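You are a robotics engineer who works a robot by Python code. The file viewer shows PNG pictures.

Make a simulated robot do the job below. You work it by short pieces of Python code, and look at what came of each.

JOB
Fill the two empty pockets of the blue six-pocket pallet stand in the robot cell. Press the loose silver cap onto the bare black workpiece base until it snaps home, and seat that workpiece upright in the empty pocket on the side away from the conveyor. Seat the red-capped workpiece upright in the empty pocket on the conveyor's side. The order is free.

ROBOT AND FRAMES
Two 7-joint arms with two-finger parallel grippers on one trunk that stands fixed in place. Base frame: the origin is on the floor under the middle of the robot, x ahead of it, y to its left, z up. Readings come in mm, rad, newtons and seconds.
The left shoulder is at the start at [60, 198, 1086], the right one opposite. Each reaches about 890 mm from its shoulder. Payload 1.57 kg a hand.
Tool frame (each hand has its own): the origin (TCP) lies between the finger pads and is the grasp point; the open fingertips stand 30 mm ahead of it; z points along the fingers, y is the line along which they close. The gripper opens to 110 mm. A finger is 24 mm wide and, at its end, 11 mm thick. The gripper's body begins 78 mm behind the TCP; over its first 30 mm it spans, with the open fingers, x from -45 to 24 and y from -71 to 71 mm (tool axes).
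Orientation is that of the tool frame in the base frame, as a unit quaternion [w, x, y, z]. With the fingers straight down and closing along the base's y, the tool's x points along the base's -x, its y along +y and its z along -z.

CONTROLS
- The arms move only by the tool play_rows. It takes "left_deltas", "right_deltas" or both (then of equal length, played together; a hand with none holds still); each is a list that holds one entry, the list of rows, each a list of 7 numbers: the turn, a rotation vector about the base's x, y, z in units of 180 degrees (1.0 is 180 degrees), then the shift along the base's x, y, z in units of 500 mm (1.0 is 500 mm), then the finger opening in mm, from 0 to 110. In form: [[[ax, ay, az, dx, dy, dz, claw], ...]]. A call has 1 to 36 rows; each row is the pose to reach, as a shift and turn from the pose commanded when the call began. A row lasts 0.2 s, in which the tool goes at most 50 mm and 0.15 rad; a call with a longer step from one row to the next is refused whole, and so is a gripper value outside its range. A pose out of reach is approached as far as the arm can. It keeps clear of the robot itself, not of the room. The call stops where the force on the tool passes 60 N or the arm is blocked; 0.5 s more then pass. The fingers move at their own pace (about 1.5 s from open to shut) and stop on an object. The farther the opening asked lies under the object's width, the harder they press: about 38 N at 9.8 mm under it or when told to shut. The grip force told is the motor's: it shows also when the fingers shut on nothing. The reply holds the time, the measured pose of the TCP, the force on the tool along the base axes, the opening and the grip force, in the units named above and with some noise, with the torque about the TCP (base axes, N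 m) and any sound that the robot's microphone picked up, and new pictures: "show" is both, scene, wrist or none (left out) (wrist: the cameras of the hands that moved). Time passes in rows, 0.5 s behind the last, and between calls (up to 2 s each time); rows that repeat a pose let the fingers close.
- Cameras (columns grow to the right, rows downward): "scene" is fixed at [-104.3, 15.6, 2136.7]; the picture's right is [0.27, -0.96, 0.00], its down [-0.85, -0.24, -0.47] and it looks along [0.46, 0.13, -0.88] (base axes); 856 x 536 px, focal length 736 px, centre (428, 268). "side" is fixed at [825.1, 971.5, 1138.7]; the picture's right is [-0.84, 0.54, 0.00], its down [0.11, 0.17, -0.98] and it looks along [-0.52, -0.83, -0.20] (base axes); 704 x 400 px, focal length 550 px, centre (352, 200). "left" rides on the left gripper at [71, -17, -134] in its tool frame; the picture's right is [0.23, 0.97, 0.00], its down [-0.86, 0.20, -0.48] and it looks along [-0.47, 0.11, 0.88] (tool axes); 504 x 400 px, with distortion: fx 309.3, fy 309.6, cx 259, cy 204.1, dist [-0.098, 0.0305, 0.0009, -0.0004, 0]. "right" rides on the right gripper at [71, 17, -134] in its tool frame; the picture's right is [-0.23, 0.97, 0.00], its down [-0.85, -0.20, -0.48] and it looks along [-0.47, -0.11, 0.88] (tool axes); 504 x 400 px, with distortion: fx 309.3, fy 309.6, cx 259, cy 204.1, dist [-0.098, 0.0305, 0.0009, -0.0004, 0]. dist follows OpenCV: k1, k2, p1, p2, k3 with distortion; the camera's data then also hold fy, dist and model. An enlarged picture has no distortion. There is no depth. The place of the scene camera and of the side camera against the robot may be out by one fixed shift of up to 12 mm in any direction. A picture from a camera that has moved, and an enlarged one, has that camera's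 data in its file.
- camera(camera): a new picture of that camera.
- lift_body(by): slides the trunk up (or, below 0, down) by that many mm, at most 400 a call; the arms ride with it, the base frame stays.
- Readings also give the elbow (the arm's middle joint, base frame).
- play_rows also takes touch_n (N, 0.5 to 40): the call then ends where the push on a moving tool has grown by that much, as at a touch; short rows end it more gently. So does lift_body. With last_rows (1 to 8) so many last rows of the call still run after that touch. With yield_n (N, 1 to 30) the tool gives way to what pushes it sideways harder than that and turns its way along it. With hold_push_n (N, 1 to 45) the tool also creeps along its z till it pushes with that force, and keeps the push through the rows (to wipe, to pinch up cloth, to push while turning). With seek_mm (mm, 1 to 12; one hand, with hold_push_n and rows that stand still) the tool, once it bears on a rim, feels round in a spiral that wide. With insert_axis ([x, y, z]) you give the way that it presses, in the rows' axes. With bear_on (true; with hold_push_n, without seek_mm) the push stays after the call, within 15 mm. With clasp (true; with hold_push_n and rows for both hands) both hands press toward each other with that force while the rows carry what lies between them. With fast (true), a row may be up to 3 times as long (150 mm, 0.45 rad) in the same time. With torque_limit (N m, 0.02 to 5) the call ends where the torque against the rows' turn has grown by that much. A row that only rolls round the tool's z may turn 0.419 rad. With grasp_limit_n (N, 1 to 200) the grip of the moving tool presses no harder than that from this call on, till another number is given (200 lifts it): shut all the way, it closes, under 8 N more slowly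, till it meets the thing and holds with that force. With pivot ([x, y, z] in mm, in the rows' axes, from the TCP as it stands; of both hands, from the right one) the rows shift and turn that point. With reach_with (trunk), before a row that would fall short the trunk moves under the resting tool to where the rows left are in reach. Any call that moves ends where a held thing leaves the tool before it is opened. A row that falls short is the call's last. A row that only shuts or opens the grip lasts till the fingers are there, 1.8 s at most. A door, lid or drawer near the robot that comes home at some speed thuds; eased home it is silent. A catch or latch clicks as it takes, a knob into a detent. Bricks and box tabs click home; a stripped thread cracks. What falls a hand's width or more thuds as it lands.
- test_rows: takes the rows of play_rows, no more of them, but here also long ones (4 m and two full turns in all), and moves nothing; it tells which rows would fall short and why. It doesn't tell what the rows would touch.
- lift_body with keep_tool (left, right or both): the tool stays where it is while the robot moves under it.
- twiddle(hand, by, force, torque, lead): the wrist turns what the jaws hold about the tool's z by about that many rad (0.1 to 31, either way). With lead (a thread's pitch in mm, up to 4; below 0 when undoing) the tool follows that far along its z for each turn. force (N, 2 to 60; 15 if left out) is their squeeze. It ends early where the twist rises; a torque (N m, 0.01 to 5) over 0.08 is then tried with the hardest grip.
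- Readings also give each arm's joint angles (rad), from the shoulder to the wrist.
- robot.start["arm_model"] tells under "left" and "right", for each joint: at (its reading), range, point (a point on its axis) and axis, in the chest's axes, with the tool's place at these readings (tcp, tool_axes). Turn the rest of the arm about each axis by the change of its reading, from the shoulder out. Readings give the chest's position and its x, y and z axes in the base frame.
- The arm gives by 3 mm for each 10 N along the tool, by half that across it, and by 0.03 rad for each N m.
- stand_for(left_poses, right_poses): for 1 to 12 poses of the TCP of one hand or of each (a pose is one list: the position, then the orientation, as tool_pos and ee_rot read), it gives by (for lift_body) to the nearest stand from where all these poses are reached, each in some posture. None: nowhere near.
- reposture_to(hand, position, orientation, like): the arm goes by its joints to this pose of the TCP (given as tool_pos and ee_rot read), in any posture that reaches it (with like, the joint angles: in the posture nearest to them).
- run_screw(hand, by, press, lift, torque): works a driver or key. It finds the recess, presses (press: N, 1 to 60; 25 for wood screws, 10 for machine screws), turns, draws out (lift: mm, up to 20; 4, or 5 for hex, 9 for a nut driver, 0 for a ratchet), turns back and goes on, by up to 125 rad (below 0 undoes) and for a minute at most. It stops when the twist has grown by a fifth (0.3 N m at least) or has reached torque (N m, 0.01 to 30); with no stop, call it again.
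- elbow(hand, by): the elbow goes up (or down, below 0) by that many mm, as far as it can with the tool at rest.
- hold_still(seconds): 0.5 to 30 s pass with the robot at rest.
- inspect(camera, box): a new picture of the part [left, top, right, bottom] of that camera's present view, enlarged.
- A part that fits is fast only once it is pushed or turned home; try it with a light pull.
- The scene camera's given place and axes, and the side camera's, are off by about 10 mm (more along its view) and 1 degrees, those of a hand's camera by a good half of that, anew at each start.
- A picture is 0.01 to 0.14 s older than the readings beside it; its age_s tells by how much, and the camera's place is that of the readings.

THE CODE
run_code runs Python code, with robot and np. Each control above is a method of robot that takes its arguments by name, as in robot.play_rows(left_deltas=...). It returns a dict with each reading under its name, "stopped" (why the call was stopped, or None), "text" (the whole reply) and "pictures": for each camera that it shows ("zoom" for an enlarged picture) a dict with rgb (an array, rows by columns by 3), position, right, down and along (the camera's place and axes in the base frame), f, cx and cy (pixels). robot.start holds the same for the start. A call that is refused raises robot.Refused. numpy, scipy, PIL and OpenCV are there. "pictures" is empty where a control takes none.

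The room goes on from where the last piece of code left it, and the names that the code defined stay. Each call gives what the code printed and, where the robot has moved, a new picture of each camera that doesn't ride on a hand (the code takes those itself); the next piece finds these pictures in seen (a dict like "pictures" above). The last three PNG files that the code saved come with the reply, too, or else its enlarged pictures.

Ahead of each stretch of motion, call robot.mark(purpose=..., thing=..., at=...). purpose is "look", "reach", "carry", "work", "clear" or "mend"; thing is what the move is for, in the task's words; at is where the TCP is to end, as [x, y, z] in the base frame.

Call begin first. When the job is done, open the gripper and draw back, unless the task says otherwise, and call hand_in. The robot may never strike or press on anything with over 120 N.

Request:
begin()

```text
The code runs in /workdir/runs/start0.
time: 0.0
left_tool_pos: [308.6, 343.0, 1044.4]
left_ee_rot: [0.0, 0.0, 1.0, 0.0]
left_wrist_force: [1.3, -1.2, 0.2]
left_wrist_torque: [0.02, 0.01, 0.0]
left_gripper_width: 109.7
left_grasp_force: 0.2
left_joint angles: [0.372, -0.36, 0.086, 2.224, -0.328, 1.194, -0.182]
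left_elbow: [-11.2, 270.3, 1378.9]
right_tool_pos: [446.9, -296.0, 1115.6]
right_ee_rot: [-0.001, -0.001, 1.0, 0.0]
right_wrist_force: [0.1, 0.6, 0.4]
right_wrist_torque: [-0.03, 0.0, -0.03]
right_gripper_width: 109.8
right_grasp_force: 0.1
right_joint angles: [-1.288, 0.237, -1.471, 1.681, -0.11, 1.375, -0.155]
right_elbow: [113.3, -239.9, 1388.3]
trunk travel left (down, up): [-534.0, 56.0]
chest position: [-0.8, 0.3, 1086.1]
chest axes: [[1.0, 0.0004, -0.0008], [-0.0004, 1.0, -0.0001], [0.0008, 0.0001, 1.0]]
at 0 s; pictures: scene, side
```

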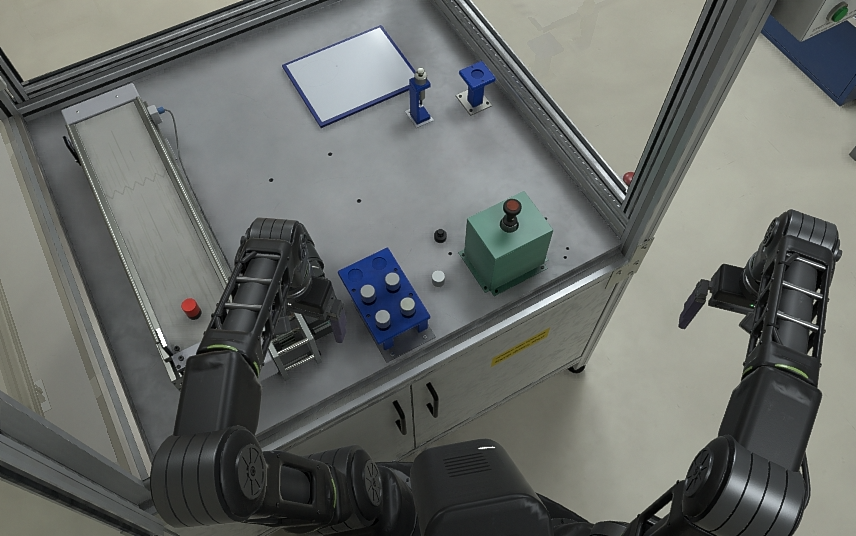

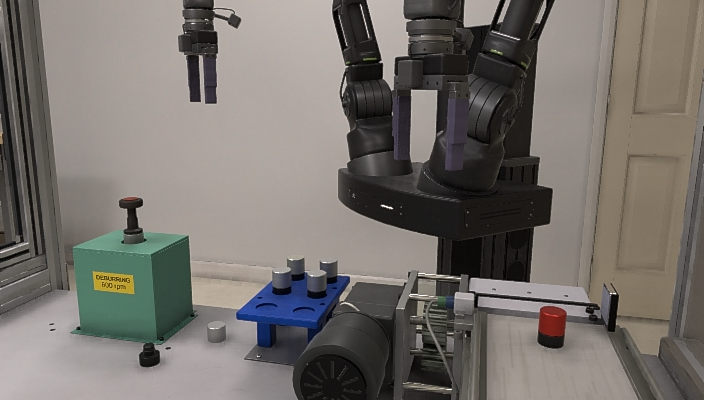

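```python
from PIL import Image
print(robot.start.keys())
for k,v in robot.start['pictures'].items():
    print(k,{a:b for a,b in v.items() if a!='rgb'})
print(robot.start['arm_model'])
Z={}
def zoom(cam,box,name):
    r=robot.inspect(camera=cam,box=box)
    p=r['pictures']['zoom']; Z[name]=p
    Image.fromarray(p['rgb']).save(name+'.png')
    print(name,p['rgb'].shape,{a:b for a,b in p.items() if a!='rgb'})
    return p
zoom('scene',[325,215,475,365],'s1')
zoom('side',[120,240,360,390],'d1')
zoom('scene',[140,260,280,400],'s2')
```

```text
dict_keys(['stopped', 'text', 'time', 'left_tool_pos', 'left_ee_rot', 'left_wrist_force', 'left_wrist_torque', 'left_gripper_width', 'left_grasp_force', 'left_joint angles', 'left_elbow', 'right_tool_pos', 'right_ee_rot', 'right_wrist_force', 'right_wrist_torque', 'right_gripper_width', 'right_grasp_force', 'right_joint angles', 'right_elbow', 'trunk travel left (down, up)', 'chest position', 'chest axes', 'pictures', 'arm_model'])
scene {'position': array([-104.3,   15.6, 2136.7]), 'right': array([ 0.2692, -0.9631,  0.    ]), 'down': array([-0.8479, -0.237 , -0.4742]), 'along': array([ 0.4567,  0.1277, -0.8804]), 'f': 736.3, 'cx': 428.0, 'cy': 268.0, 'age_s': 0.102}
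right {'position': array([ 376.9, -280.3, 1247.8]), 'right': array([ 0.2268,  0.974 , -0.0012]), 'down': array([ 0.8551, -0.1985,  0.4789]), 'along': array([ 0.4663, -0.1096, -0.8779]), 'f': 309.3, 'cx': 259.0, 'cy': 204.1, 'fy': 309.6, 'dist': array([-0.098 ,  0.0305,  0.0009, -0.0004,  0.    ]), 'model': 'radial', 'age_s': 0.104}
left {'position': array([ 238.3,  327.4, 1178.4]), 'right': array([-2.293e-01,  9.734e-01,  6.000e-04]), 'down': array([0.8561, 0.2014, 0.476 ]), 'along': array([ 0.4632,  0.1096, -0.8794]), 'f': 309.3, 'cx': 259.0, 'cy': 204.1, 'fy': 309.6, 'dist': array([-0.098 ,  0.0305,  0.0009, -0.0004,  0.    ]), 'model': 'radial', 'age_s': 0.097}
side {'position': array([ 825.1,  971.5, 1138.7]), 'right': array([-0.8445,  0.5355,  0.    ]), 'down': array([ 0.1092,  0.1721, -0.979 ]), 'along': array([-0.5243, -0.8268, -0.2038]), 'f': 549.5, 'cx': 352.0, 'cy': 200.0, 'age_s': 0.104}
{'left': {'at': [0.37245, -0.36041, 0.08517, 2.22268, -0.32847, 1.19328, -0.18186], 'range': [[-2.25147, 2.25147], [-1.46608, 2.05949], [-2.56563, 2.56563], [0.03491, 2.56563], [-2.86234, 2.86234], [-1.41372, 1.41372], [-3.00197, 3.00197]], 'point': [[59.3, 143.3, -150.3], [59.1, 198.3, 0.3], [28.7, 216.8, 85.6], [-9.8, 273.1, 293.3], [98.5, 304.9, 285.6], [306.8, 343.3, 201.8], [306.9, 343.3, 131.8]], 'axis': [[-0.0007, 0.3428, 0.9394], [-0.3637, 0.875, -0.3195], [0.3292, -0.2002, -0.9228], [-0.2882, 0.9093, -0.3001], [-0.9145, -0.1685, 0.3678], [-0.1812, 0.9834, 0.0], [-0.0009, -0.0001, 1.0]], 'slides': [False, False, False, False, False, False, False], 'tcp': [307.0, 343.3, -41.2], 'tool_axes': [[-1.0, -0.0004, -0.0009], [-0.0004, 1.0, 0.0001], [0.0009, 0.0001, -1.0]]}, 'right': {'at': [-1.28753, 0.23824, -1.47096, 1.68093, -0.10961, 1.37445, -0.15499], 'range': [[-2.25147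, 2.25147], [-1.46608, 2.05949], [-2.56563, 2.56563], [0.03491, 2.56563], [-2.86234, 2.86234], [-1.41372, 1.41372], [-3.00197, 3.00197]], 'point': [[59.3, -143.6, -150.3], [59.1, -198.6, 0.3], [65.2, -209.7, 91.8], [114.7, -241.7, 302.3], [224.8, -262.9, 316.8], [445.6, -297.4, 272.8], [445.8, -297.4, 202.8]], 'axis': [[0.0007, 0.343, -0.9393], [-0.9602, 0.2625, 0.0951], [0.0652, -0.1205, 0.9906], [0.1745, 0.9788, 0.1076], [0.9694, -0.1516, -0.1932], [0.1545, 0.988, 0.0003], [0.002, 0.0, -1.0]], 'slides': [False, False, False, False, False, False, False], 'tcp': [446.1, -297.4, 29.8], 'tool_axes': [[-1.0, 0.0002, -0.002], [0.0002, 1.0, 0.0], [0.002, 0.0, -1.0]]}}
s1 (536, 856, 3) {'position': array([-104.3,   15.6, 2136.7]), 'right': array([ 0.2692, -0.9631,  0.    ]), 'down': array([-0.8479, -0.237 , -0.4742]), 'along': array([ 0.4567,  0.1277, -0.8804]), 'f': 2631.1, 'cx': 528.1, 'cy': 189.4, 'age_s': 0.102}
d1 (400, 704, 3) {'position': array([ 825.1,  971.5, 1138.7]), 'right': array([-0.8445,  0.5355,  0.    ]), 'down': array([ 0.1092,  0.1721, -0.979 ]), 'along': array([-0.5243, -0.8268, -0.2038]), 'f': 1465.3, 'cx': 650.7, 'cy': -106.7, 'age_s': 0.104}
s2 (536, 856, 3) {'position': array([-104.3,   15.6, 2136.7]), 'right': array([ 0.2692, -0.9631,  0.    ]), 'down': array([-0.8479, -0.237 , -0.4742]), 'along': array([ 0.4567,  0.1277, -0.8804]), 'f': 2819.1, 'cx': 1262.6, 'cy': 30.6, 'age_s': 0.102}
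at 0 s; pictures: s1.png, d1.png, s2.png
```

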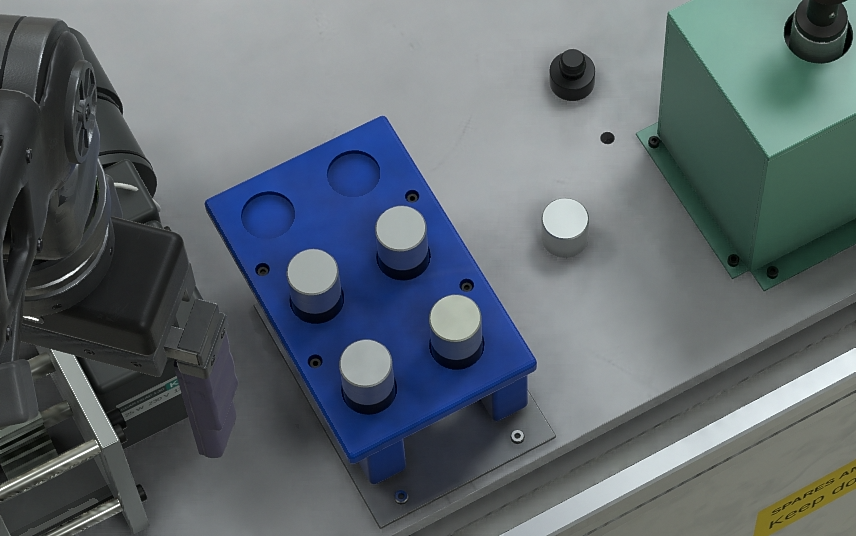

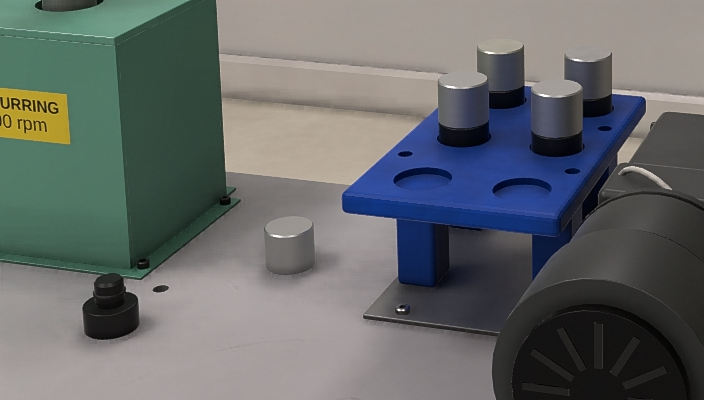

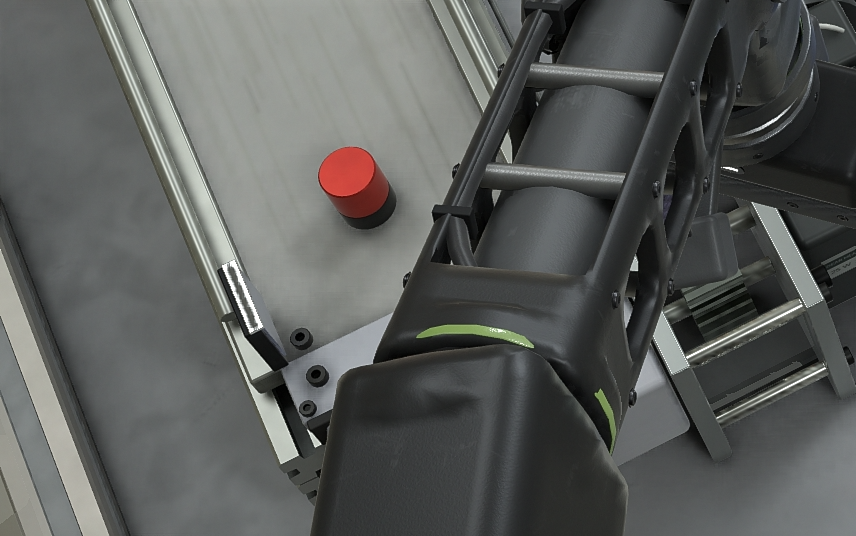

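```python
def cam(c,name):
    r=robot.camera(camera=c); p=r['pictures'][c]; Z[name]=p
    Image.fromarray(p['rgb']).resize((p['rgb'].shape[1]*2,p['rgb'].shape[0]*2),Image.LANCZOS).save(name+'.png')
    print(name,{a:b for a,b in p.items() if a!='rgb'}); return p
cam('left','l0')
zoom('side',[125,310,245,378],'d2')
zoom('side',[495,290,615,358],'d3')
```

```text
l0 {'position': array([ 238.3,  327.4, 1178.4]), 'right': array([-2.293e-01,  9.734e-01,  6.000e-04]), 'down': array([0.8561, 0.2014, 0.476 ]), 'along': array([ 0.4632,  0.1096, -0.8794]), 'f': 309.3, 'cx': 259.0, 'cy': 204.1, 'fy': 309.6, 'dist': array([-0.098 ,  0.0305,  0.0009, -0.0004,  0.    ]), 'model': 'radial', 'age_s': 0.097}
d2 (400, 704, 3) {'position': array([ 825.1,  971.5, 1138.7]), 'right': array([-0.8445,  0.5355,  0.    ]), 'down': array([ 0.1092,  0.1721, -0.979 ]), 'along': array([-0.5243, -0.8268, -0.2038]), 'f': 3223.7, 'cx': 1331.7, 'cy': -644.8, 'age_s': 0.104}
d3 (400, 704, 3) {'position': array([ 825.1,  971.5, 1138.7]), 'right': array([-0.8445,  0.5355,  0.    ]), 'down': array([ 0.1092,  0.1721, -0.979 ]), 'along': array([-0.5243, -0.8268, -0.2038]), 'f': 3223.7, 'cx': -838.9, 'cy': -527.5, 'age_s': 0.104}
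at 0 s; pictures: l0.png, d2.png, d3.png
```

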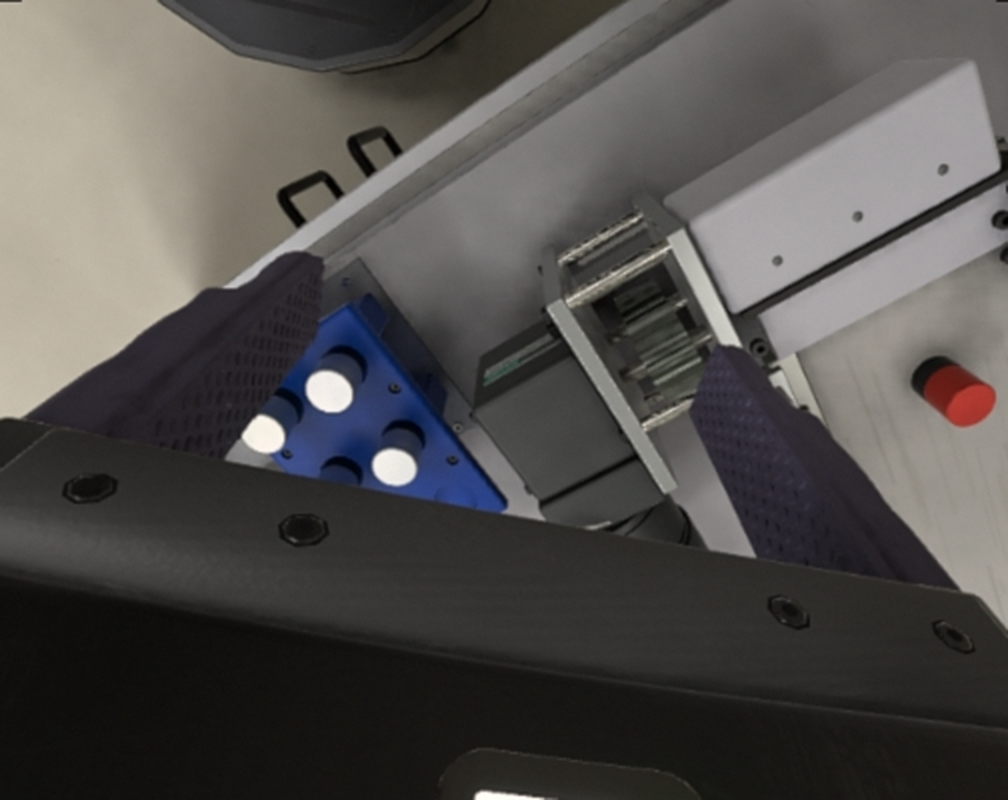

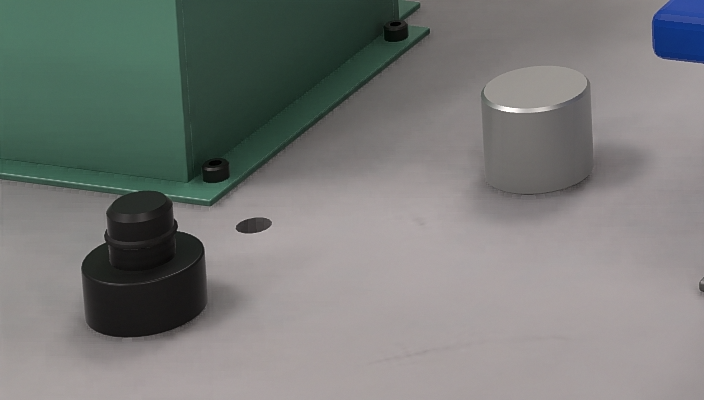

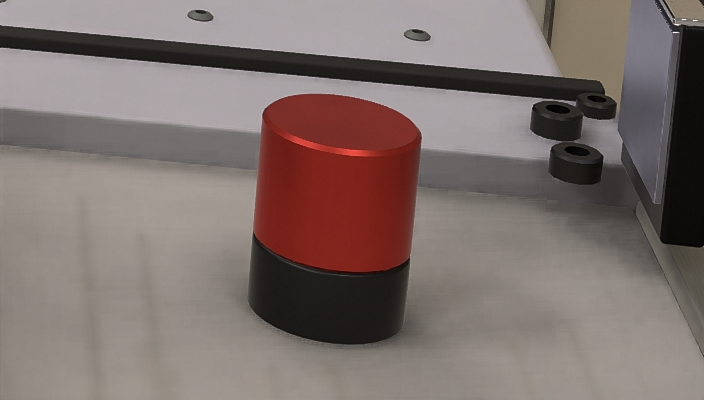

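```python
import cv2
from scipy.spatial.transform import Rotation as Rot
np.set_printoptions(precision=2,suppress=True,linewidth=150)
def ray(p,u,v):
    if isinstance(p,str): p=Z[p]
    if 'dist' in p and p['dist'] is not None:
        K=np.array([[p['f'],0,p['cx']],[0,p.get('fy',p['f']),p['cy']],[0,0,1]])
        x,y=cv2.undistortPoints(np.array([[[u,v]]],float),K,np.array(p['dist']))[0,0]
    else:
        x=(u-p['cx'])/p['f']; y=(v-p['cy'])/p.get('fy',p['f'])
    d=x*p['right']+y*p['down']+p['along']
    return np.array(p['position'],float),d/np.linalg.norm(d)
def tri(*obs):
    A=np.zeros((3,3));b=np.zeros(3);R=[ray(*o) for o in obs]
    for o,d in R:
        M=np.eye(3)-np.outer(d,d);A+=M;b+=M@o
    X=np.linalg.solve(A,b)
    return X,np.array([np.linalg.norm(np.cross(X-o,d)) for o,d in R])
def onz(p,u,v,z):
    o,d=ray(p,u,v); return o+d*(z-o[2])/d[2]
def proj(p,X):
    if isinstance(p,str): p=Z[p]
    X=np.atleast_2d(X)-p['position']
    c=np.stack([X@p['right'],X@p['down'],X@p['along']],1)
    K=np.array([[p['f'],0,p['cx']],[0,p.get('fy',p['f']),p['cy']],[0,0,1]])
    return cv2.projectPoints(c,np.zeros(3),np.zeros(3),K,np.array(p.get('dist',np.zeros(5))))[0][:,0]
OBS={'cap':[('s1',565.5,217),('d2',536.5,87)],
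'peg':[('s1',573,59),('d2',139,203)],
'pA':[('s1',353.5,173),('d1',422.5,178)],
'pB':[('s1',268,214),('d1',521.5,188.5)],
'w1':[('s1',400.5,228),('d1',463,78)],
'w2':[('s1',313,271),('d1',557,87),('l0',394/2,467/2)],
'w3':[('s1',455,317),('d1',500,45),('l0',263/2,432/2)],
'w4':[('s1',366,363),('d1',588,53),('l0',329/2,391/2)],
'red':[('s2',347,171),('d3',341,122),('l0',970/2,405/2)],
'c1':[('s1',385,116),('d1',343,194)],
'c2':[('s1',205,203),('d1',558,217),('l0',507/2,507/2)],
'c3':[('s1',351,462),('d1',646,97)],
'hole':[('s1',607.5,138),('d2',253.5,225)],
'scr1':[('s1',654.5,141),('d2',216,163)],
'scr2':[('s1',734.5,259),('d2',396,24)],
}
for k,o in OBS.items():
    print(k,*tri(*o[:2]), *(tri(*o) if len(o)>2 else []))
```

```text
cap [582.57 188.71 779.24] [5.5 5.5]
peg [686.5  211.1  783.06] [3.97 3.97]
pA [546.8  302.84 840.81] [4.95 4.95]
pB [509.47 341.38 840.25] [5.15 5.15]
w1 [503.5  260.93 875.22] [5.4 5.4]
w2 [466.15 299.28 874.28] [6.02 6.02] [463.62 300.01 871.37] [9.31 3.37 6.78]
w3 [459.83 217.95 875.37] [5.99 5.99] [457.59 219.35 871.82] [9.59 3.5  7.6 ]
w4 [422.07 256.12 874.14] [6.26 6.26] [419.79 256.97 871.73] [9.21 3.71 6.07]
red [340.86 608.5  896.73] [5.89 5.89] [335.69 606.31 894.57] [9.25 4.61 6.4 ]
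c1 [587.6  296.75 839.25] [4.84 4.84]
c2 [508.05 377.95 838.06] [4.79 4.79] [505.13 378.64 835.02] [8.45 2.15 7.32]
c3 [380.37 253.61 838.13] [6.15 6.15]
hole [654.13 180.79 755.72] [4.45 4.45]
scr1 [656.23 152.42 761.78] [4.56 4.56]
scr2 [590.94  88.31 762.2 ] [5.57 5.57]
at 0 s; pictures: none, as the robot has not moved
```

```python
Z['S0']=robot.start['pictures']['scene'];Z['D0']=robot.start['pictures']['side']
print('box near-far corner top',tri(('s1',668,12),('d1',117,41)))
print('box near corner top',tri(('s1',769,156),('D0',188,236)))
print('box far corner top',tri(('S0',525,191),('D0',73,246)))
print('tool top',tri(('S0',512,206),('D0',131,200)))
for n,(u,v) in {'leftpost':(165,490),'rightpost':(632,250),'backleft':(22,118)}.items():
    print(n,onz('S0',u,v,755))
zoom('side',[370,80,500,180],'d4')
zoom('side',[160,40,250,110],'d5')
zoom('scene',[660,255,770,340],'s3')
```

```text
box near-far corner top (array([662.31, 152.36, 895.23]), array([5.6, 5.6]))
box near corner top (array([587.53,  77.82, 896.35]), array([5.81, 5.81]))
box far corner top (array([755.52,  54.54, 899.63]), array([4.23, 4.23]))
tool top (array([669.27,  69.32, 964.99]), array([4.7, 4.7]))
leftpost [ 37.32 556.   755.  ]
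rightpost [ 773.59 -196.46  755.  ]
backleft [ 743.62 1261.99  755.  ]
d4 (400, 704, 3) {'position': array([ 825.1,  971.5, 1138.7]), 'right': array([-0.84,  0.54,  0.  ]), 'down': array([ 0.11,  0.17, -0.98]), 'along': array([-0.52, -0.83, -0.2 ]), 'f': 2198.0, 'cx': 20.0, 'cy': 480.0, 'age_s': 0.104}
d5 (400, 704, 3) {'position': array([ 825.1,  971.5, 1138.7]), 'right': array([-0.84,  0.54,  0.  ]), 'down': array([ 0.11,  0.17, -0.98]), 'along': array([-0.52, -0.83, -0.2 ]), 'f': 3140.0, 'cx': 1192.0, 'cy': 914.3, 'age_s': 0.104}
s3 (536, 856, 3) {'position': array([-104.3,   15.6, 2136.7]), 'right': array([ 0.27, -0.96,  0.  ]), 'down': array([-0.85, -0.24, -0.47]), 'along': array([ 0.46,  0.13, -0.88]), 'f': 4643.2, 'cx': -1381.8, 'cy': 82.0, 'age_s': 0.102}
at 0 s; pictures: d4.png, d5.png, s3.png
```

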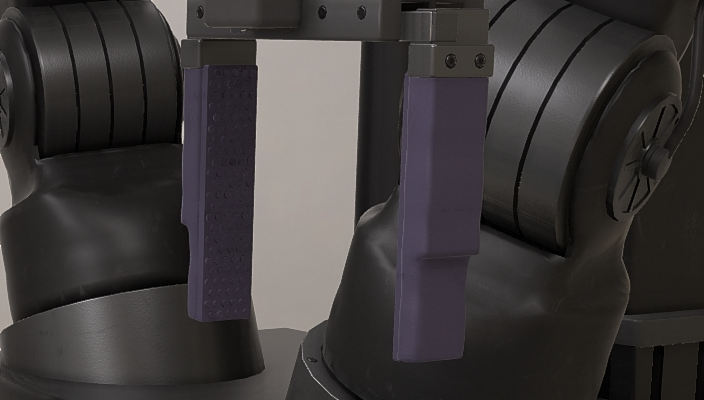

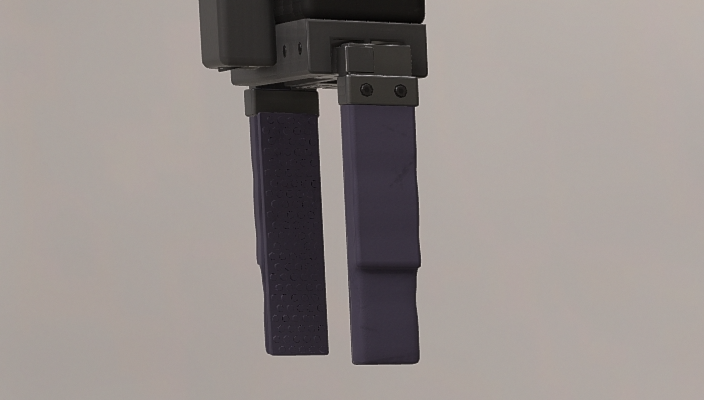

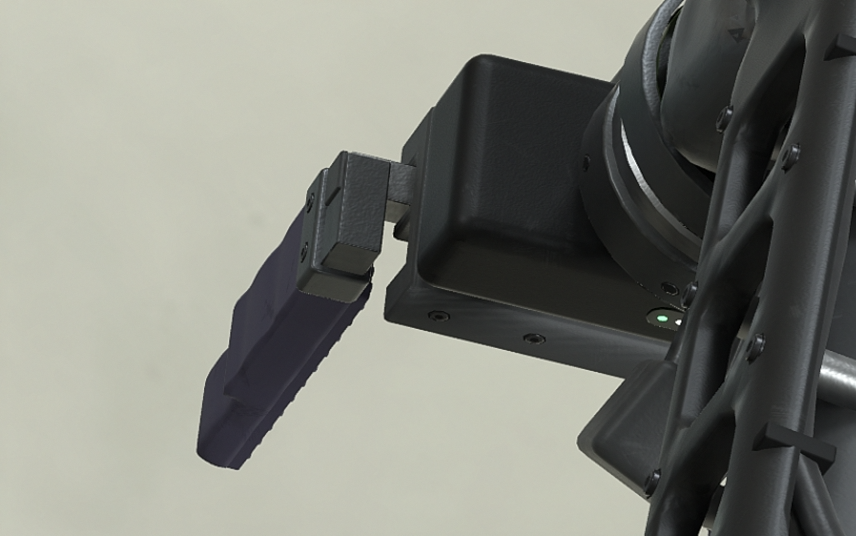

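```python
print(proj('d4',[[308.6,288.1,1014.4],[308.6,408.9,1014.4]]))
print(proj('d5',[[446.9,-350.9,1085.6],[446.9,-230.1,1085.6]]))
print(proj('s3',[[434.9,-241.1,1085.6],[434.9,-230.1,1085.6]]))
print(proj('s1',[[296.6,288.1,1014.4],[296.6,277.1,1014.4]]))
zoom('side',[360,0,510,100],'d6')
zoom('side',[150,0,270,70],'d7')
zoom('left',[100,110,270,260],'l1')
```

```text
[[199.23 346.45]
 [409.52 388.95]]
[[254.79 391.4 ]
 [345.85 402.25]]
[[217.96 498.19]
 [172.85 487.07]]
[[190.97 467.98]
 [213.72 474.  ]]
d6 (400, 704, 3) {'position': array([ 825.1,  971.5, 1138.7]), 'right': array([-0.84,  0.54,  0.  ]), 'down': array([ 0.11,  0.17, -0.98]), 'along': array([-0.52, -0.83, -0.2 ]), 'f': 2198.0, 'cx': 20.0, 'cy': 800.0, 'age_s': 0.104}
d7 (400, 704, 3) {'position': array([ 825.1,  971.5, 1138.7]), 'right': array([-0.84,  0.54,  0.  ]), 'down': array([ 0.11,  0.17, -0.98]), 'along': array([-0.52, -0.83, -0.2 ]), 'f': 3140.0, 'cx': 1163.4, 'cy': 1142.9, 'age_s': 0.104}
l1 (396, 504, 3) {'position': array([ 238.3,  327.4, 1178.4]), 'right': array([-0.23,  0.97,  0.  ]), 'down': array([0.86, 0.2 , 0.48]), 'along': array([ 0.46,  0.11, -0.88]), 'f': 791.3, 'cx': 448.0, 'cy': 248.9, 'age_s': 0.097}
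at 0 s; pictures: d6.png, d7.png, l1.png
```

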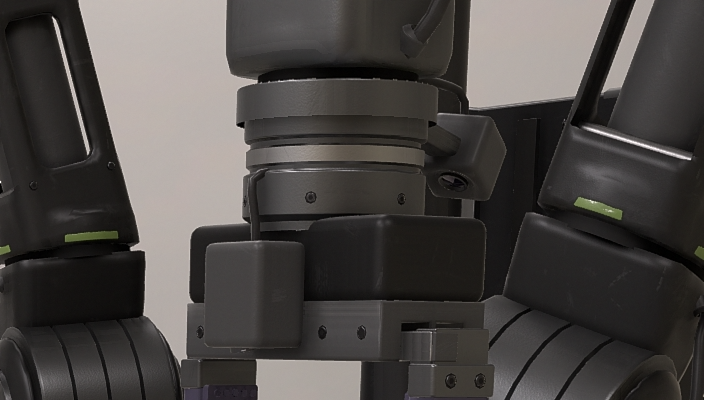

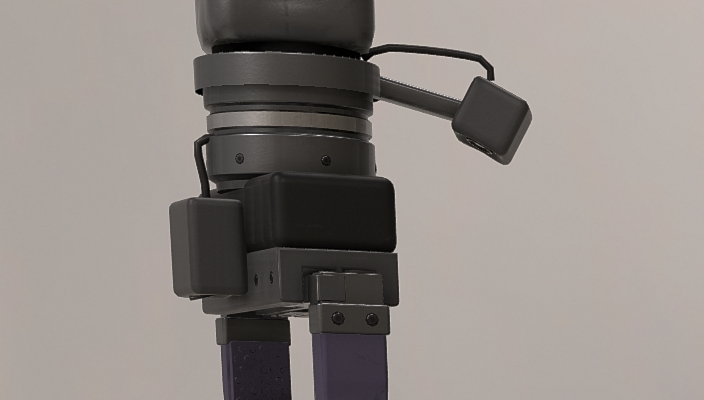

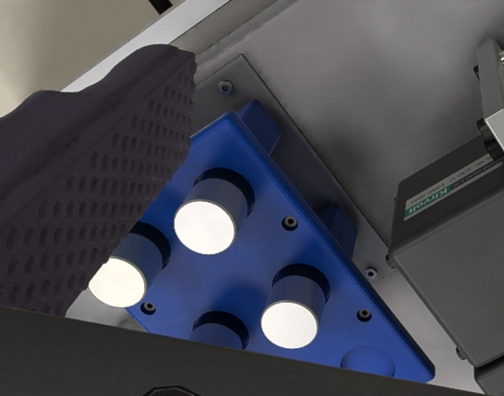

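```python
from scipy.optimize import least_squares
CAM={'s':np.zeros(6),'d':np.zeros(6),'l':np.zeros(6)}
def camof(n): return n[0].lower()
def pose(n,C=None):
    C=C or CAM; p=Z[n]; c=C[camof(n)]
    R=np.stack([p['right'],p['down'],p['along']],1)
    U,_,Vt=np.linalg.svd(R); R=U@Vt
    return np.array(p['position'])+R@c[3:], R@Rot.from_rotvec(c[:3]).as_matrix()
def P(n,X,C=None,shift=None):
    o,R=pose(n,C); p=Z[n]
    if shift is not None: o=o+shift[3:]; R=R@Rot.from_rotvec(shift[:3]).as_matrix()
    c=(np.atleast_2d(X)-o)@R; x=c[:,0]/c[:,2]; y=c[:,1]/c[:,2]
    if p.get('dist') is not None:
        k1,k2,p1,p2,k3=p['dist']; r2=x*x+y*y; q=1+k1*r2+k2*r2*r2
        x,y=x*q+2*p1*x*y+p2*(r2+2*x*x), y*q+p1*(r2+2*y*y)+2*p2*x*y
    return np.stack([p['f']*x+p['cx'],p.get('fy',p['f'])*y+p['cy']],1)
def cal(n):
    o,R=pose(n); p=dict(Z[n]); p.update(position=o,right=R[:,0],down=R[:,1],along=R[:,2]); return p
OBS['w2'][2]=('l1',290,325.5);OBS['w3'][2]=('l1',116.5,281.5);OBS['w4'][2]=('l1',205.5,228);OBS['c2'][2]=('l1',433,381)
OBS['nut']=[('s1',401.5,496),('l1',225.5,88)]
KNOWN=[('d4',226,319.5,[308.6,288.1,1014.4]),('d4',431,360.5,[308.6,408.9,1014.4]),
('d5',300.5,354.5,[446.9,-350.9,1085.6]),('d5',388,363.5,[446.9,-230.1,1085.6]),
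('s3',218,463,[435.9,-235.6,1085.6]),('s1',211,457,[297.6,282.6,1014.4])]
LEVEL=[['w1','w2','w3','w4'],['pA','pB']]
PT={}
def BA(verbose=True):
    names=list(OBS); X0=np.array([PT[k] if k in PT else tri(*OBS[k])[0] for k in names])
    cs=list(CAM)
    def un(x): return {c:x[6*i:6*i+6] for i,c in enumerate(cs)}, dict(zip(names,x[18:].reshape(-1,3)))
    def res(x):
        C,X=un(x); r=[]
        for c in cs:
            s=0.55 if c=='l' else 1
            r+=list(C[c][:3]/(0.012*s))+list(C[c][3:]/(8*s))
        for k in names:
            for n,u,v in OBS[k]:
                dist=np.linalg.norm(X[k]-Z[n]['position'])
                sig=max(0.5,(1.2 if k[0]=='c' and k!='cap' else 0.45)*Z[n]['f']/dist)
                r+=list((P(n,X[k],C)[0]-[u,v])/sig)
        for n,u,v,Xk in KNOWN:
            dist=np.linalg.norm(np.array(Xk)-Z[n]['position'])
            r+=list((P(n,Xk,C)[0]-[u,v])/(0.8*Z[n]['f']/dist))
        for g in LEVEL:
            z=np.array([X[k][2] for k in g]); r+=list((z-z.mean())/0.2)
        return np.array(r)
    s=least_squares(res,np.r_[np.concatenate([CAM[c] for c in cs]),X0.ravel()],x_scale='jac',loss='soft_l1',f_scale=2)
    C,X=un(s.x); CAM.update(C); PT.update(X)
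    sd=np.sqrt(np.diag(np.linalg.inv(s.jac.T@s.jac)))[18:].reshape(-1,3)
    if verbose:
        print('cost',s.cost,len(s.fun)-len(s.x))
        for c in cs: print(c,np.degrees(CAM[c][:3]),CAM[c][3:])
        for k,e in zip(names,sd): print(k,X[k],e,' '.join('%s%s'%(n,np.round(P(n,X[k])[0]-[u,v],1)) for n,u,v in OBS[k]))
        for n,u,v,Xk in KNOWN: print(n,P(n,Xk)[0]-[u,v])
BA()
zoom('left',[425,150,504,230],'l2')
zoom('left',[320,150,420,230],'l3')
zoom('left',[105,110,185,175],'l4')
```

```text
cost 11.256381100380414 44
s [ 0.   -0.25  0.05] [1.12 6.29 2.14]
d [-0.1  -0.81 -0.62] [3.31 9.74 1.26]
l [ 0.03 -0.12  0.33] [-0.96  6.08  2.83]
cap [586.7  192.18 764.94] [1.54 1.35 1.36] s1[-0.5  0.6] d2[-1.4 -0.5]
peg [690.99 215.62 768.39] [1.69 1.49 1.71] s1[ 0.2 -0.4] d2[0.8 0.4]
pA [550.02 306.54 828.11] [1.44 1.23 1.25] s1[ 0.  -0.1] d1[ 0.1 -0.1]
pB [512.12 344.79 828.13] [1.41 1.24 1.24] s1[ 0.1 -0. ] d1[0.1 0.1]
w1 [507.22 263.92 861.99] [1.25 1.05 0.96] s1[ 0.2 -0. ] d1[0.2 0.4]
w2 [469.33 302.05 861.96] [1.2  1.02 0.95] s1[-0.4  0.2] d1[-0.6 -0.1] l1[ 0.  -0.3]
w3 [463.48 220.14 861.95] [1.13 0.95 0.93] s1[0.1 0.5] d1[0.3 0.2] l1[-0.1  0.8]
w4 [425.45 258.24 861.91] [1.1  0.97 0.92] s1[-0.2 -0.5] d1[-0.2 -0.4] l1[ 0.  -0.5]
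red [339.73 609.39 888.68] [1.32 1.55 1.07] s2[-0.   0.4] d3[ 0.2 -0. ] l0[-0.1  0.3]
c1 [591.07 300.85 826.19] [1.73 1.65 1.77] s1[-0.2  0.2] d1[-0.3 -0.1]
c2 [511.06 381.57 827.2 ] [1.67 1.45 1.61] s1[ 0.5 -2.2] d1[-0.7 -0.9] l1[ 1.1 -3.1]
c3 [383.14 255.2  825.91] [1.48 1.47 1.38] s1[ 0.6 -0.5] d1[0.6 0.1]
hole [658.59 184.87 740.86] [1.68 1.51 1.59] s1[ 0.1 -0.2] d2[0.4 0.2]
scr1 [661.05 156.3  746.56] [1.64 1.48 1.57] s1[ 0.1 -0.2] d2[0.4 0.2]
scr2 [596.07  91.15 746.6 ] [1.52 1.38 1.31] s1[-0.2  0.2] d2[-0.4 -0.2]
nut [400.74 236.57 746.29] [1.56 1.18 2.49] s1[-0.  0.] l1[-0.  0.]
d4 [-1.96 -0.06]
d4 [2.98 0.37]
d5 [-0.85 -0.23]
d5 [1.3  0.36]
s3 [-0.53  0.59]
s1 [ 1.07 -0.91]
l2 (396, 504, 3) {'position': array([ 238.3,  327.4, 1178.4]), 'right': array([-0.23,  0.97,  0.  ]), 'down': array([0.86, 0.2 , 0.48]), 'along': array([ 0.46,  0.11, -0.88]), 'f': 1443.7, 'cx': -753.0, 'cy': 268.6, 'age_s': 0.097}
l3 (396, 504, 3) {'position': array([ 238.3,  327.4, 1178.4]), 'right': array([-0.23,  0.97,  0.  ]), 'down': array([0.86, 0.2 , 0.48]), 'along': array([ 0.46,  0.11, -0.88]), 'f': 1487.4, 'cx': -294.3, 'cy': 268.2, 'age_s': 0.097}
l4 (396, 504, 3) {'position': array([ 238.3,  327.4, 1178.4]), 'right': array([-0.23,  0.97,  0.  ]), 'down': array([0.86, 0.2 , 0.48]), 'along': array([ 0.46,  0.11, -0.88]), 'f': 1801.7, 'cx': 931.9, 'cy': 566.3, 'age_s': 0.097}
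at 0 s; pictures: l2.png, l3.png, l4.png
```

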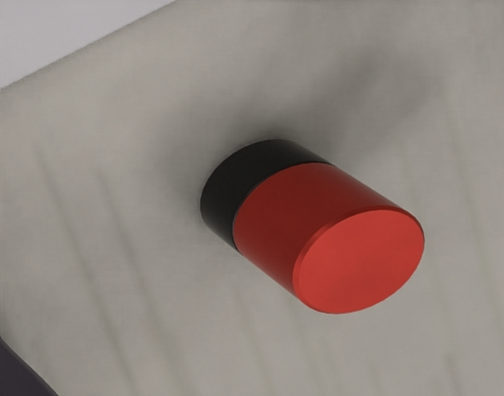

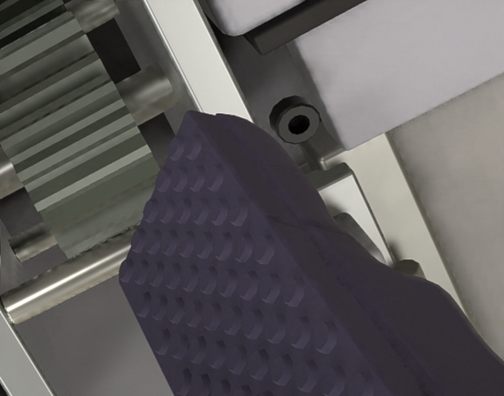

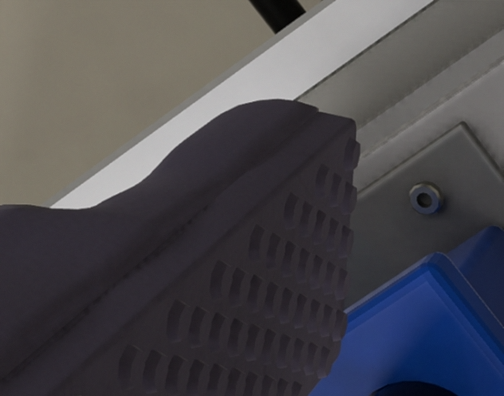

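```python
print(P('l3',[[297.6,398.5,1014.4],[319.6,398.5,1014.4]]))
print(P('l4',[[297.6,287.5,1014.4],[319.6,287.5,1014.4]]))
print(onz(cal('l3'),190,110,1014.4),onz(cal('l3'),119,275,1014.4),onz(cal('l4'),355,121,1014.4),onz(cal('l4'),343,335,1014.4))
OBS['red'][2]=('l2',361.5,263)
BA(False)
def circ(c,r,n=90):
    a=np.linspace(0,2*np.pi,n); return np.array(c)+np.stack([r*np.cos(a),r*np.sin(a),0*a],1)
def over(n,curves,fn,sc=1):
    im=cv2.resize(Z[n]['rgb'],None,fx=sc,fy=sc,interpolation=cv2.INTER_CUBIC).copy()
    for c in curves:
        for u,v in P(n,c)*sc:
            cv2.circle(im,(int(round((u-.5)*16)),int(round((v-.5)*16))),10,(0,255,0),-1,cv2.LINE_AA,4)
    Image.fromarray(im).save(fn)
up=np.array([0,0,1.])
over('d3',[circ(PT['red']-h*up,r,40) for h,r in[(0,14.5),(25,14.5),(40,15)]],'o1.png',2)
over('d2',[circ(PT['cap']-h*up,r,40) for h,r in[(0,14),(24,14)]]+[circ(PT['peg']-h*up,r,40) for h,r in[(0,7),(14,14.5),(28,14.5)]],'o2.png',2)
over('s1',[circ(PT[k],16,40) for k in('pA','pB')]+[circ(PT[k],14.5,40) for k in('w1','w2','w3','w4')],'o3.png',2)
def T(*obs): return tri(*[(cal(n),u,v) for n,u,v in obs])
print('reflector',T(('s2',228,264),('D0',613,291)))
print('box corner',T(('s1',668,12),('d1',117,41)),T(('s1',769,156),('D0',188,236)))
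print('screw',T(('s2',300,337),('d3',577,152)))
print(PT['red'])
```

```text
[[183.8  105.78]
 [118.57 264.93]]
[[368.88 117.34]
 [351.04 337.97]]
[ 297.94  399.42 1014.4 ] [ 320.95  399.06 1014.4 ] [ 298.22  286.29 1014.4 ] [ 319.46  286.72 1014.4 ]
reflector (array([273.41, 634.61, 906.97]), array([0.06, 0.06]))
box corner (array([668.15, 156.16, 880.07]), array([1.01, 1.01])) (array([593.77,  80.34, 880.7 ]), array([0.32, 0.32]))
screw (array([261.07, 606.06, 863.9 ]), array([0.06, 0.06]))
[339.77 609.44 888.78]
at 0 s; pictures: o1.png, o2.png, o3.png
```

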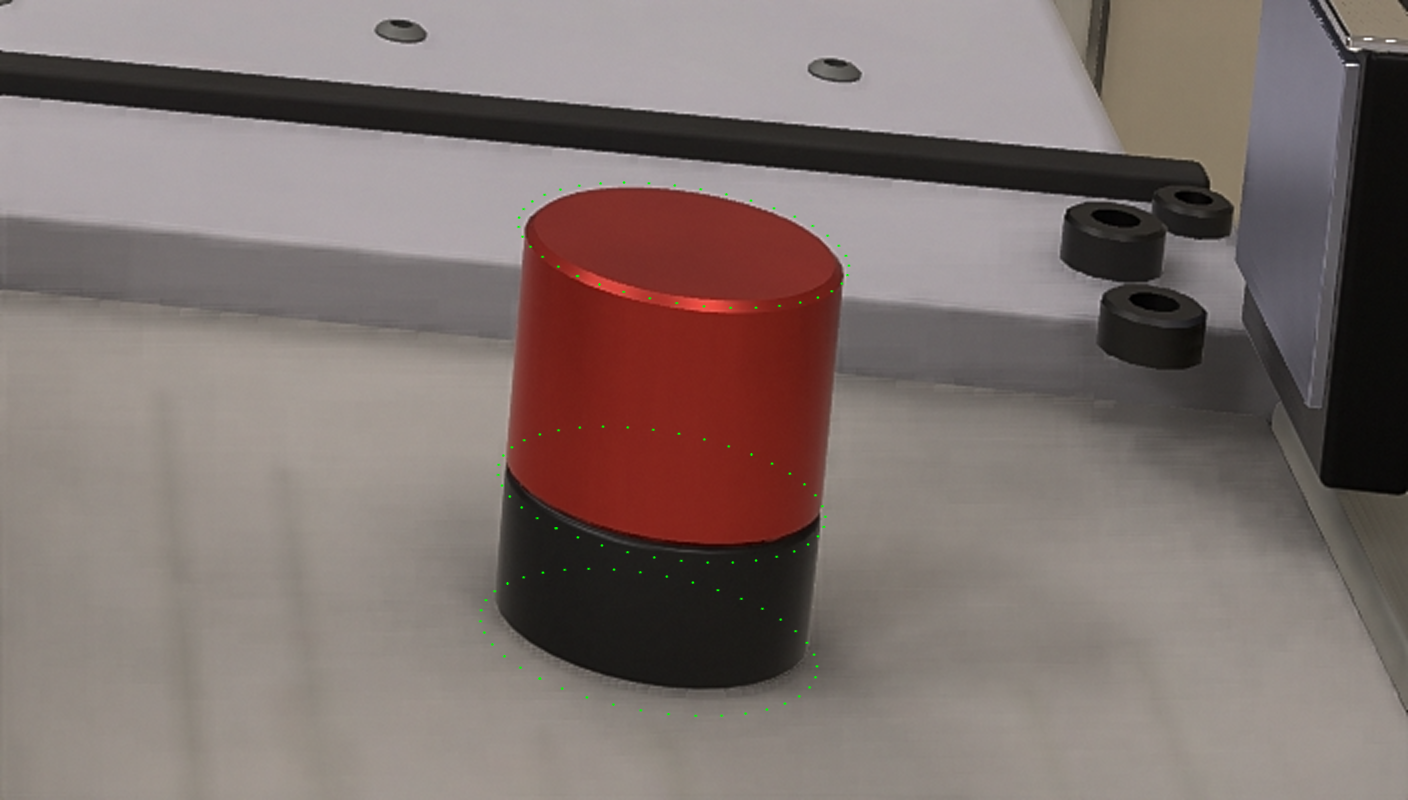

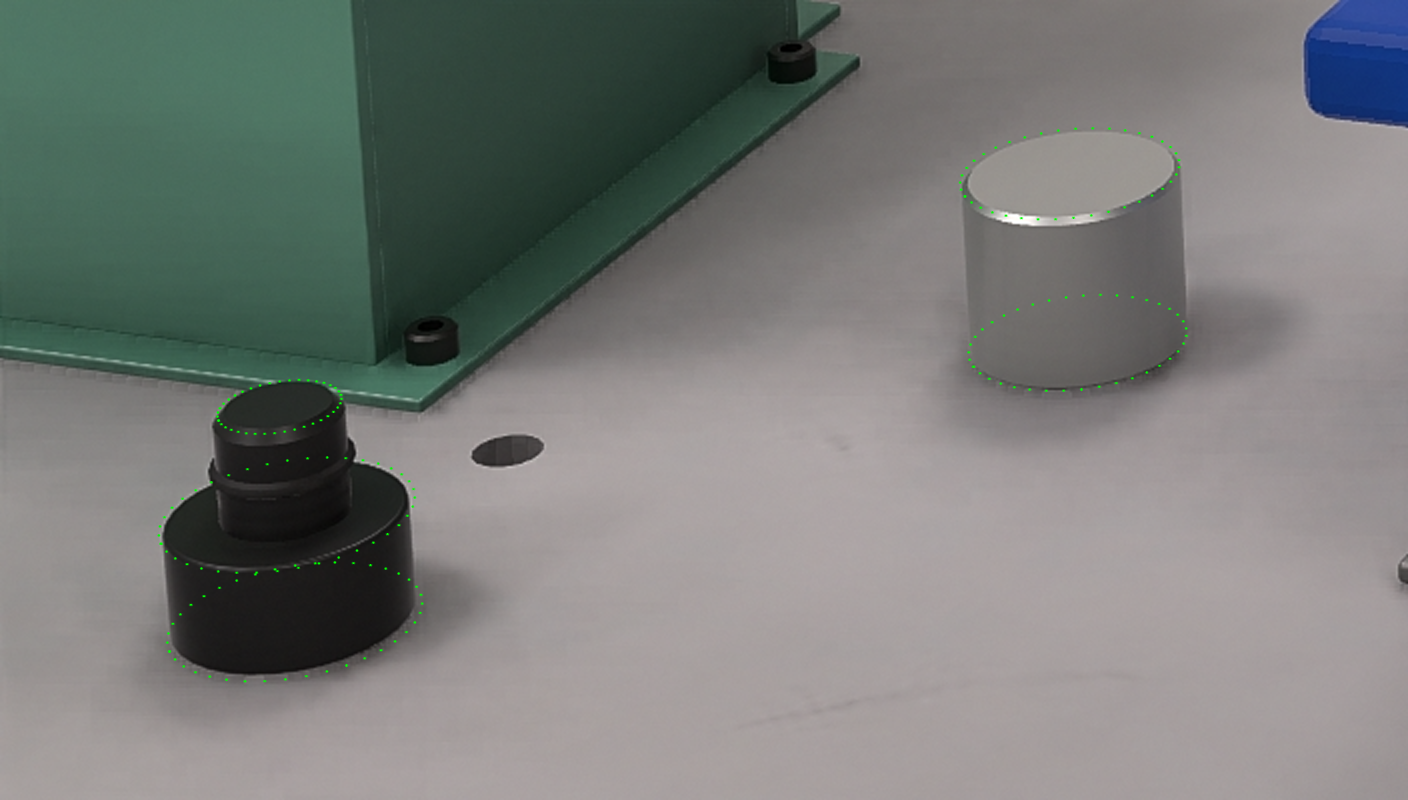

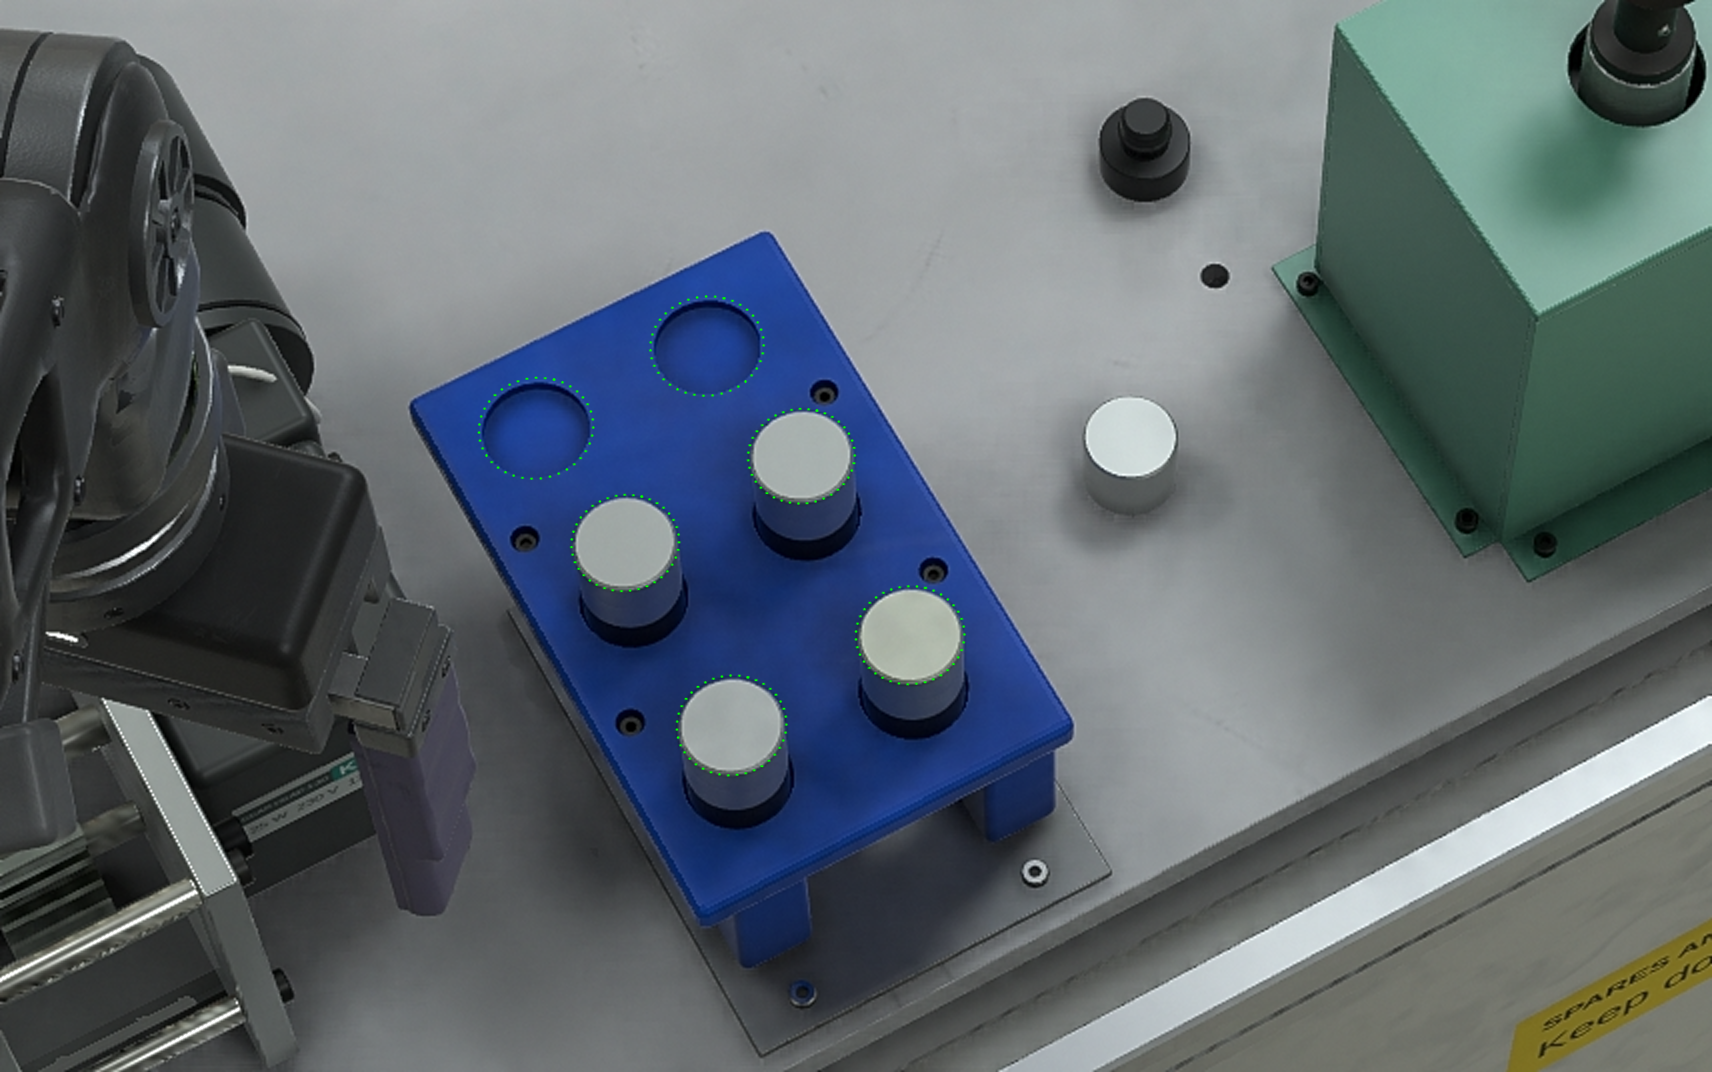

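```python
from scipy.interpolate import BSpline
R0=Rot.from_quat([0,1,0,0])
def q2R(q): return Rot.from_quat([q[1],q[2],q[3],q[0]])
def yawR(d): return Rot.from_euler('z',d,degrees=True)*R0
CMD={'p':np.array(robot.start['left_tool_pos'],float),'R':q2R(robot.start['left_ee_rot']),'g':110.}
LAST={'r':robot.start}
def row(p,R,g): return list((R*CMD['R'].inv()).as_rotvec()/np.pi)+list((np.array(p)-CMD['p'])/500)+[float(g)]
def path(ctrl,R=None,g=None,step=38,nmin=3):
    R=CMD['R'] if R is None else R; g=CMD['g'] if g is None else g
    c=np.array([CMD['p']]+[np.array(x,float) for x in ctrl]); k=min(2,len(c)-1)
    kn=np.r_[[0]*k,np.linspace(0,1,len(c)-k+1),[1]*k]
    pts=BSpline(kn,c,k)(np.linspace(0,1,500)); s=np.r_[0,np.cumsum(np.linalg.norm(np.diff(pts,axis=0),axis=1))]
    rv=(R*CMD['R'].inv()).as_rotvec()
    n=int(max(nmin,np.ceil(1.5*s[-1]/step),np.ceil(1.5*np.linalg.norm(rv)/0.13)))
    out=[]
    for i in range(1,n+1):
        t=i/n; e=t*t*(3-2*t)
        p=np.array([np.interp(e*s[-1],s,pts[:,j]) for j in range(3)])
        out.append((p,Rot.from_rotvec(rv*e)*CMD['R'],CMD['g']+(g-CMD['g'])*min(1,t*1.5)))
    return out
def play(ps,**kw):
    r=robot.play_rows(left_deltas=[[row(*x) for x in ps]],**kw)
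    CMD.update(p=np.array(ps[-1][0],float),R=ps[-1][1],g=ps[-1][2]); LAST['r']=r
    print('\n'.join(l for l in r['text'].split('\n') if not l.startswith(('right','chest axes'))))
    print('stopped:',r['stopped'])
    return r
RY=yawR(40)
tp=[([339.8,609.4,950],RY,55),([339.8,609.4,898],RY,55),([420,480,1010],RY,55),([512,345,870],RY,55),([560,250,950],RY,55),([587,192,776],RY,55),([691,216,830],RY,55),([691,216,785],RY,55),([550,306,920],RY,55)]
print(robot.test_rows(left_deltas=[[row(*x) for x in tp]])['text'])
print('gear plate',T(('s2',688,372),('D0',466,275)),T(('s2',822,300),('D0',414,271)))
zoom('side',[330,250,510,400],'d8')
```

```text
every row is in reach
gear plate (array([293.07, 420.52, 863.37]), array([2.36, 2.36])) (array([346.31, 370.29, 863.56]), array([1.17, 1.17]))
d8 (400, 704, 3) {'position': array([ 825.1,  971.5, 1138.7]), 'right': array([-0.84,  0.54,  0.  ]), 'down': array([ 0.11,  0.17, -0.98]), 'along': array([-0.52, -0.83, -0.2 ]), 'f': 1465.3, 'cx': 170.7, 'cy': -133.3, 'age_s': 0.104}
at 0 s; pictures: scene, side, d8.png
```

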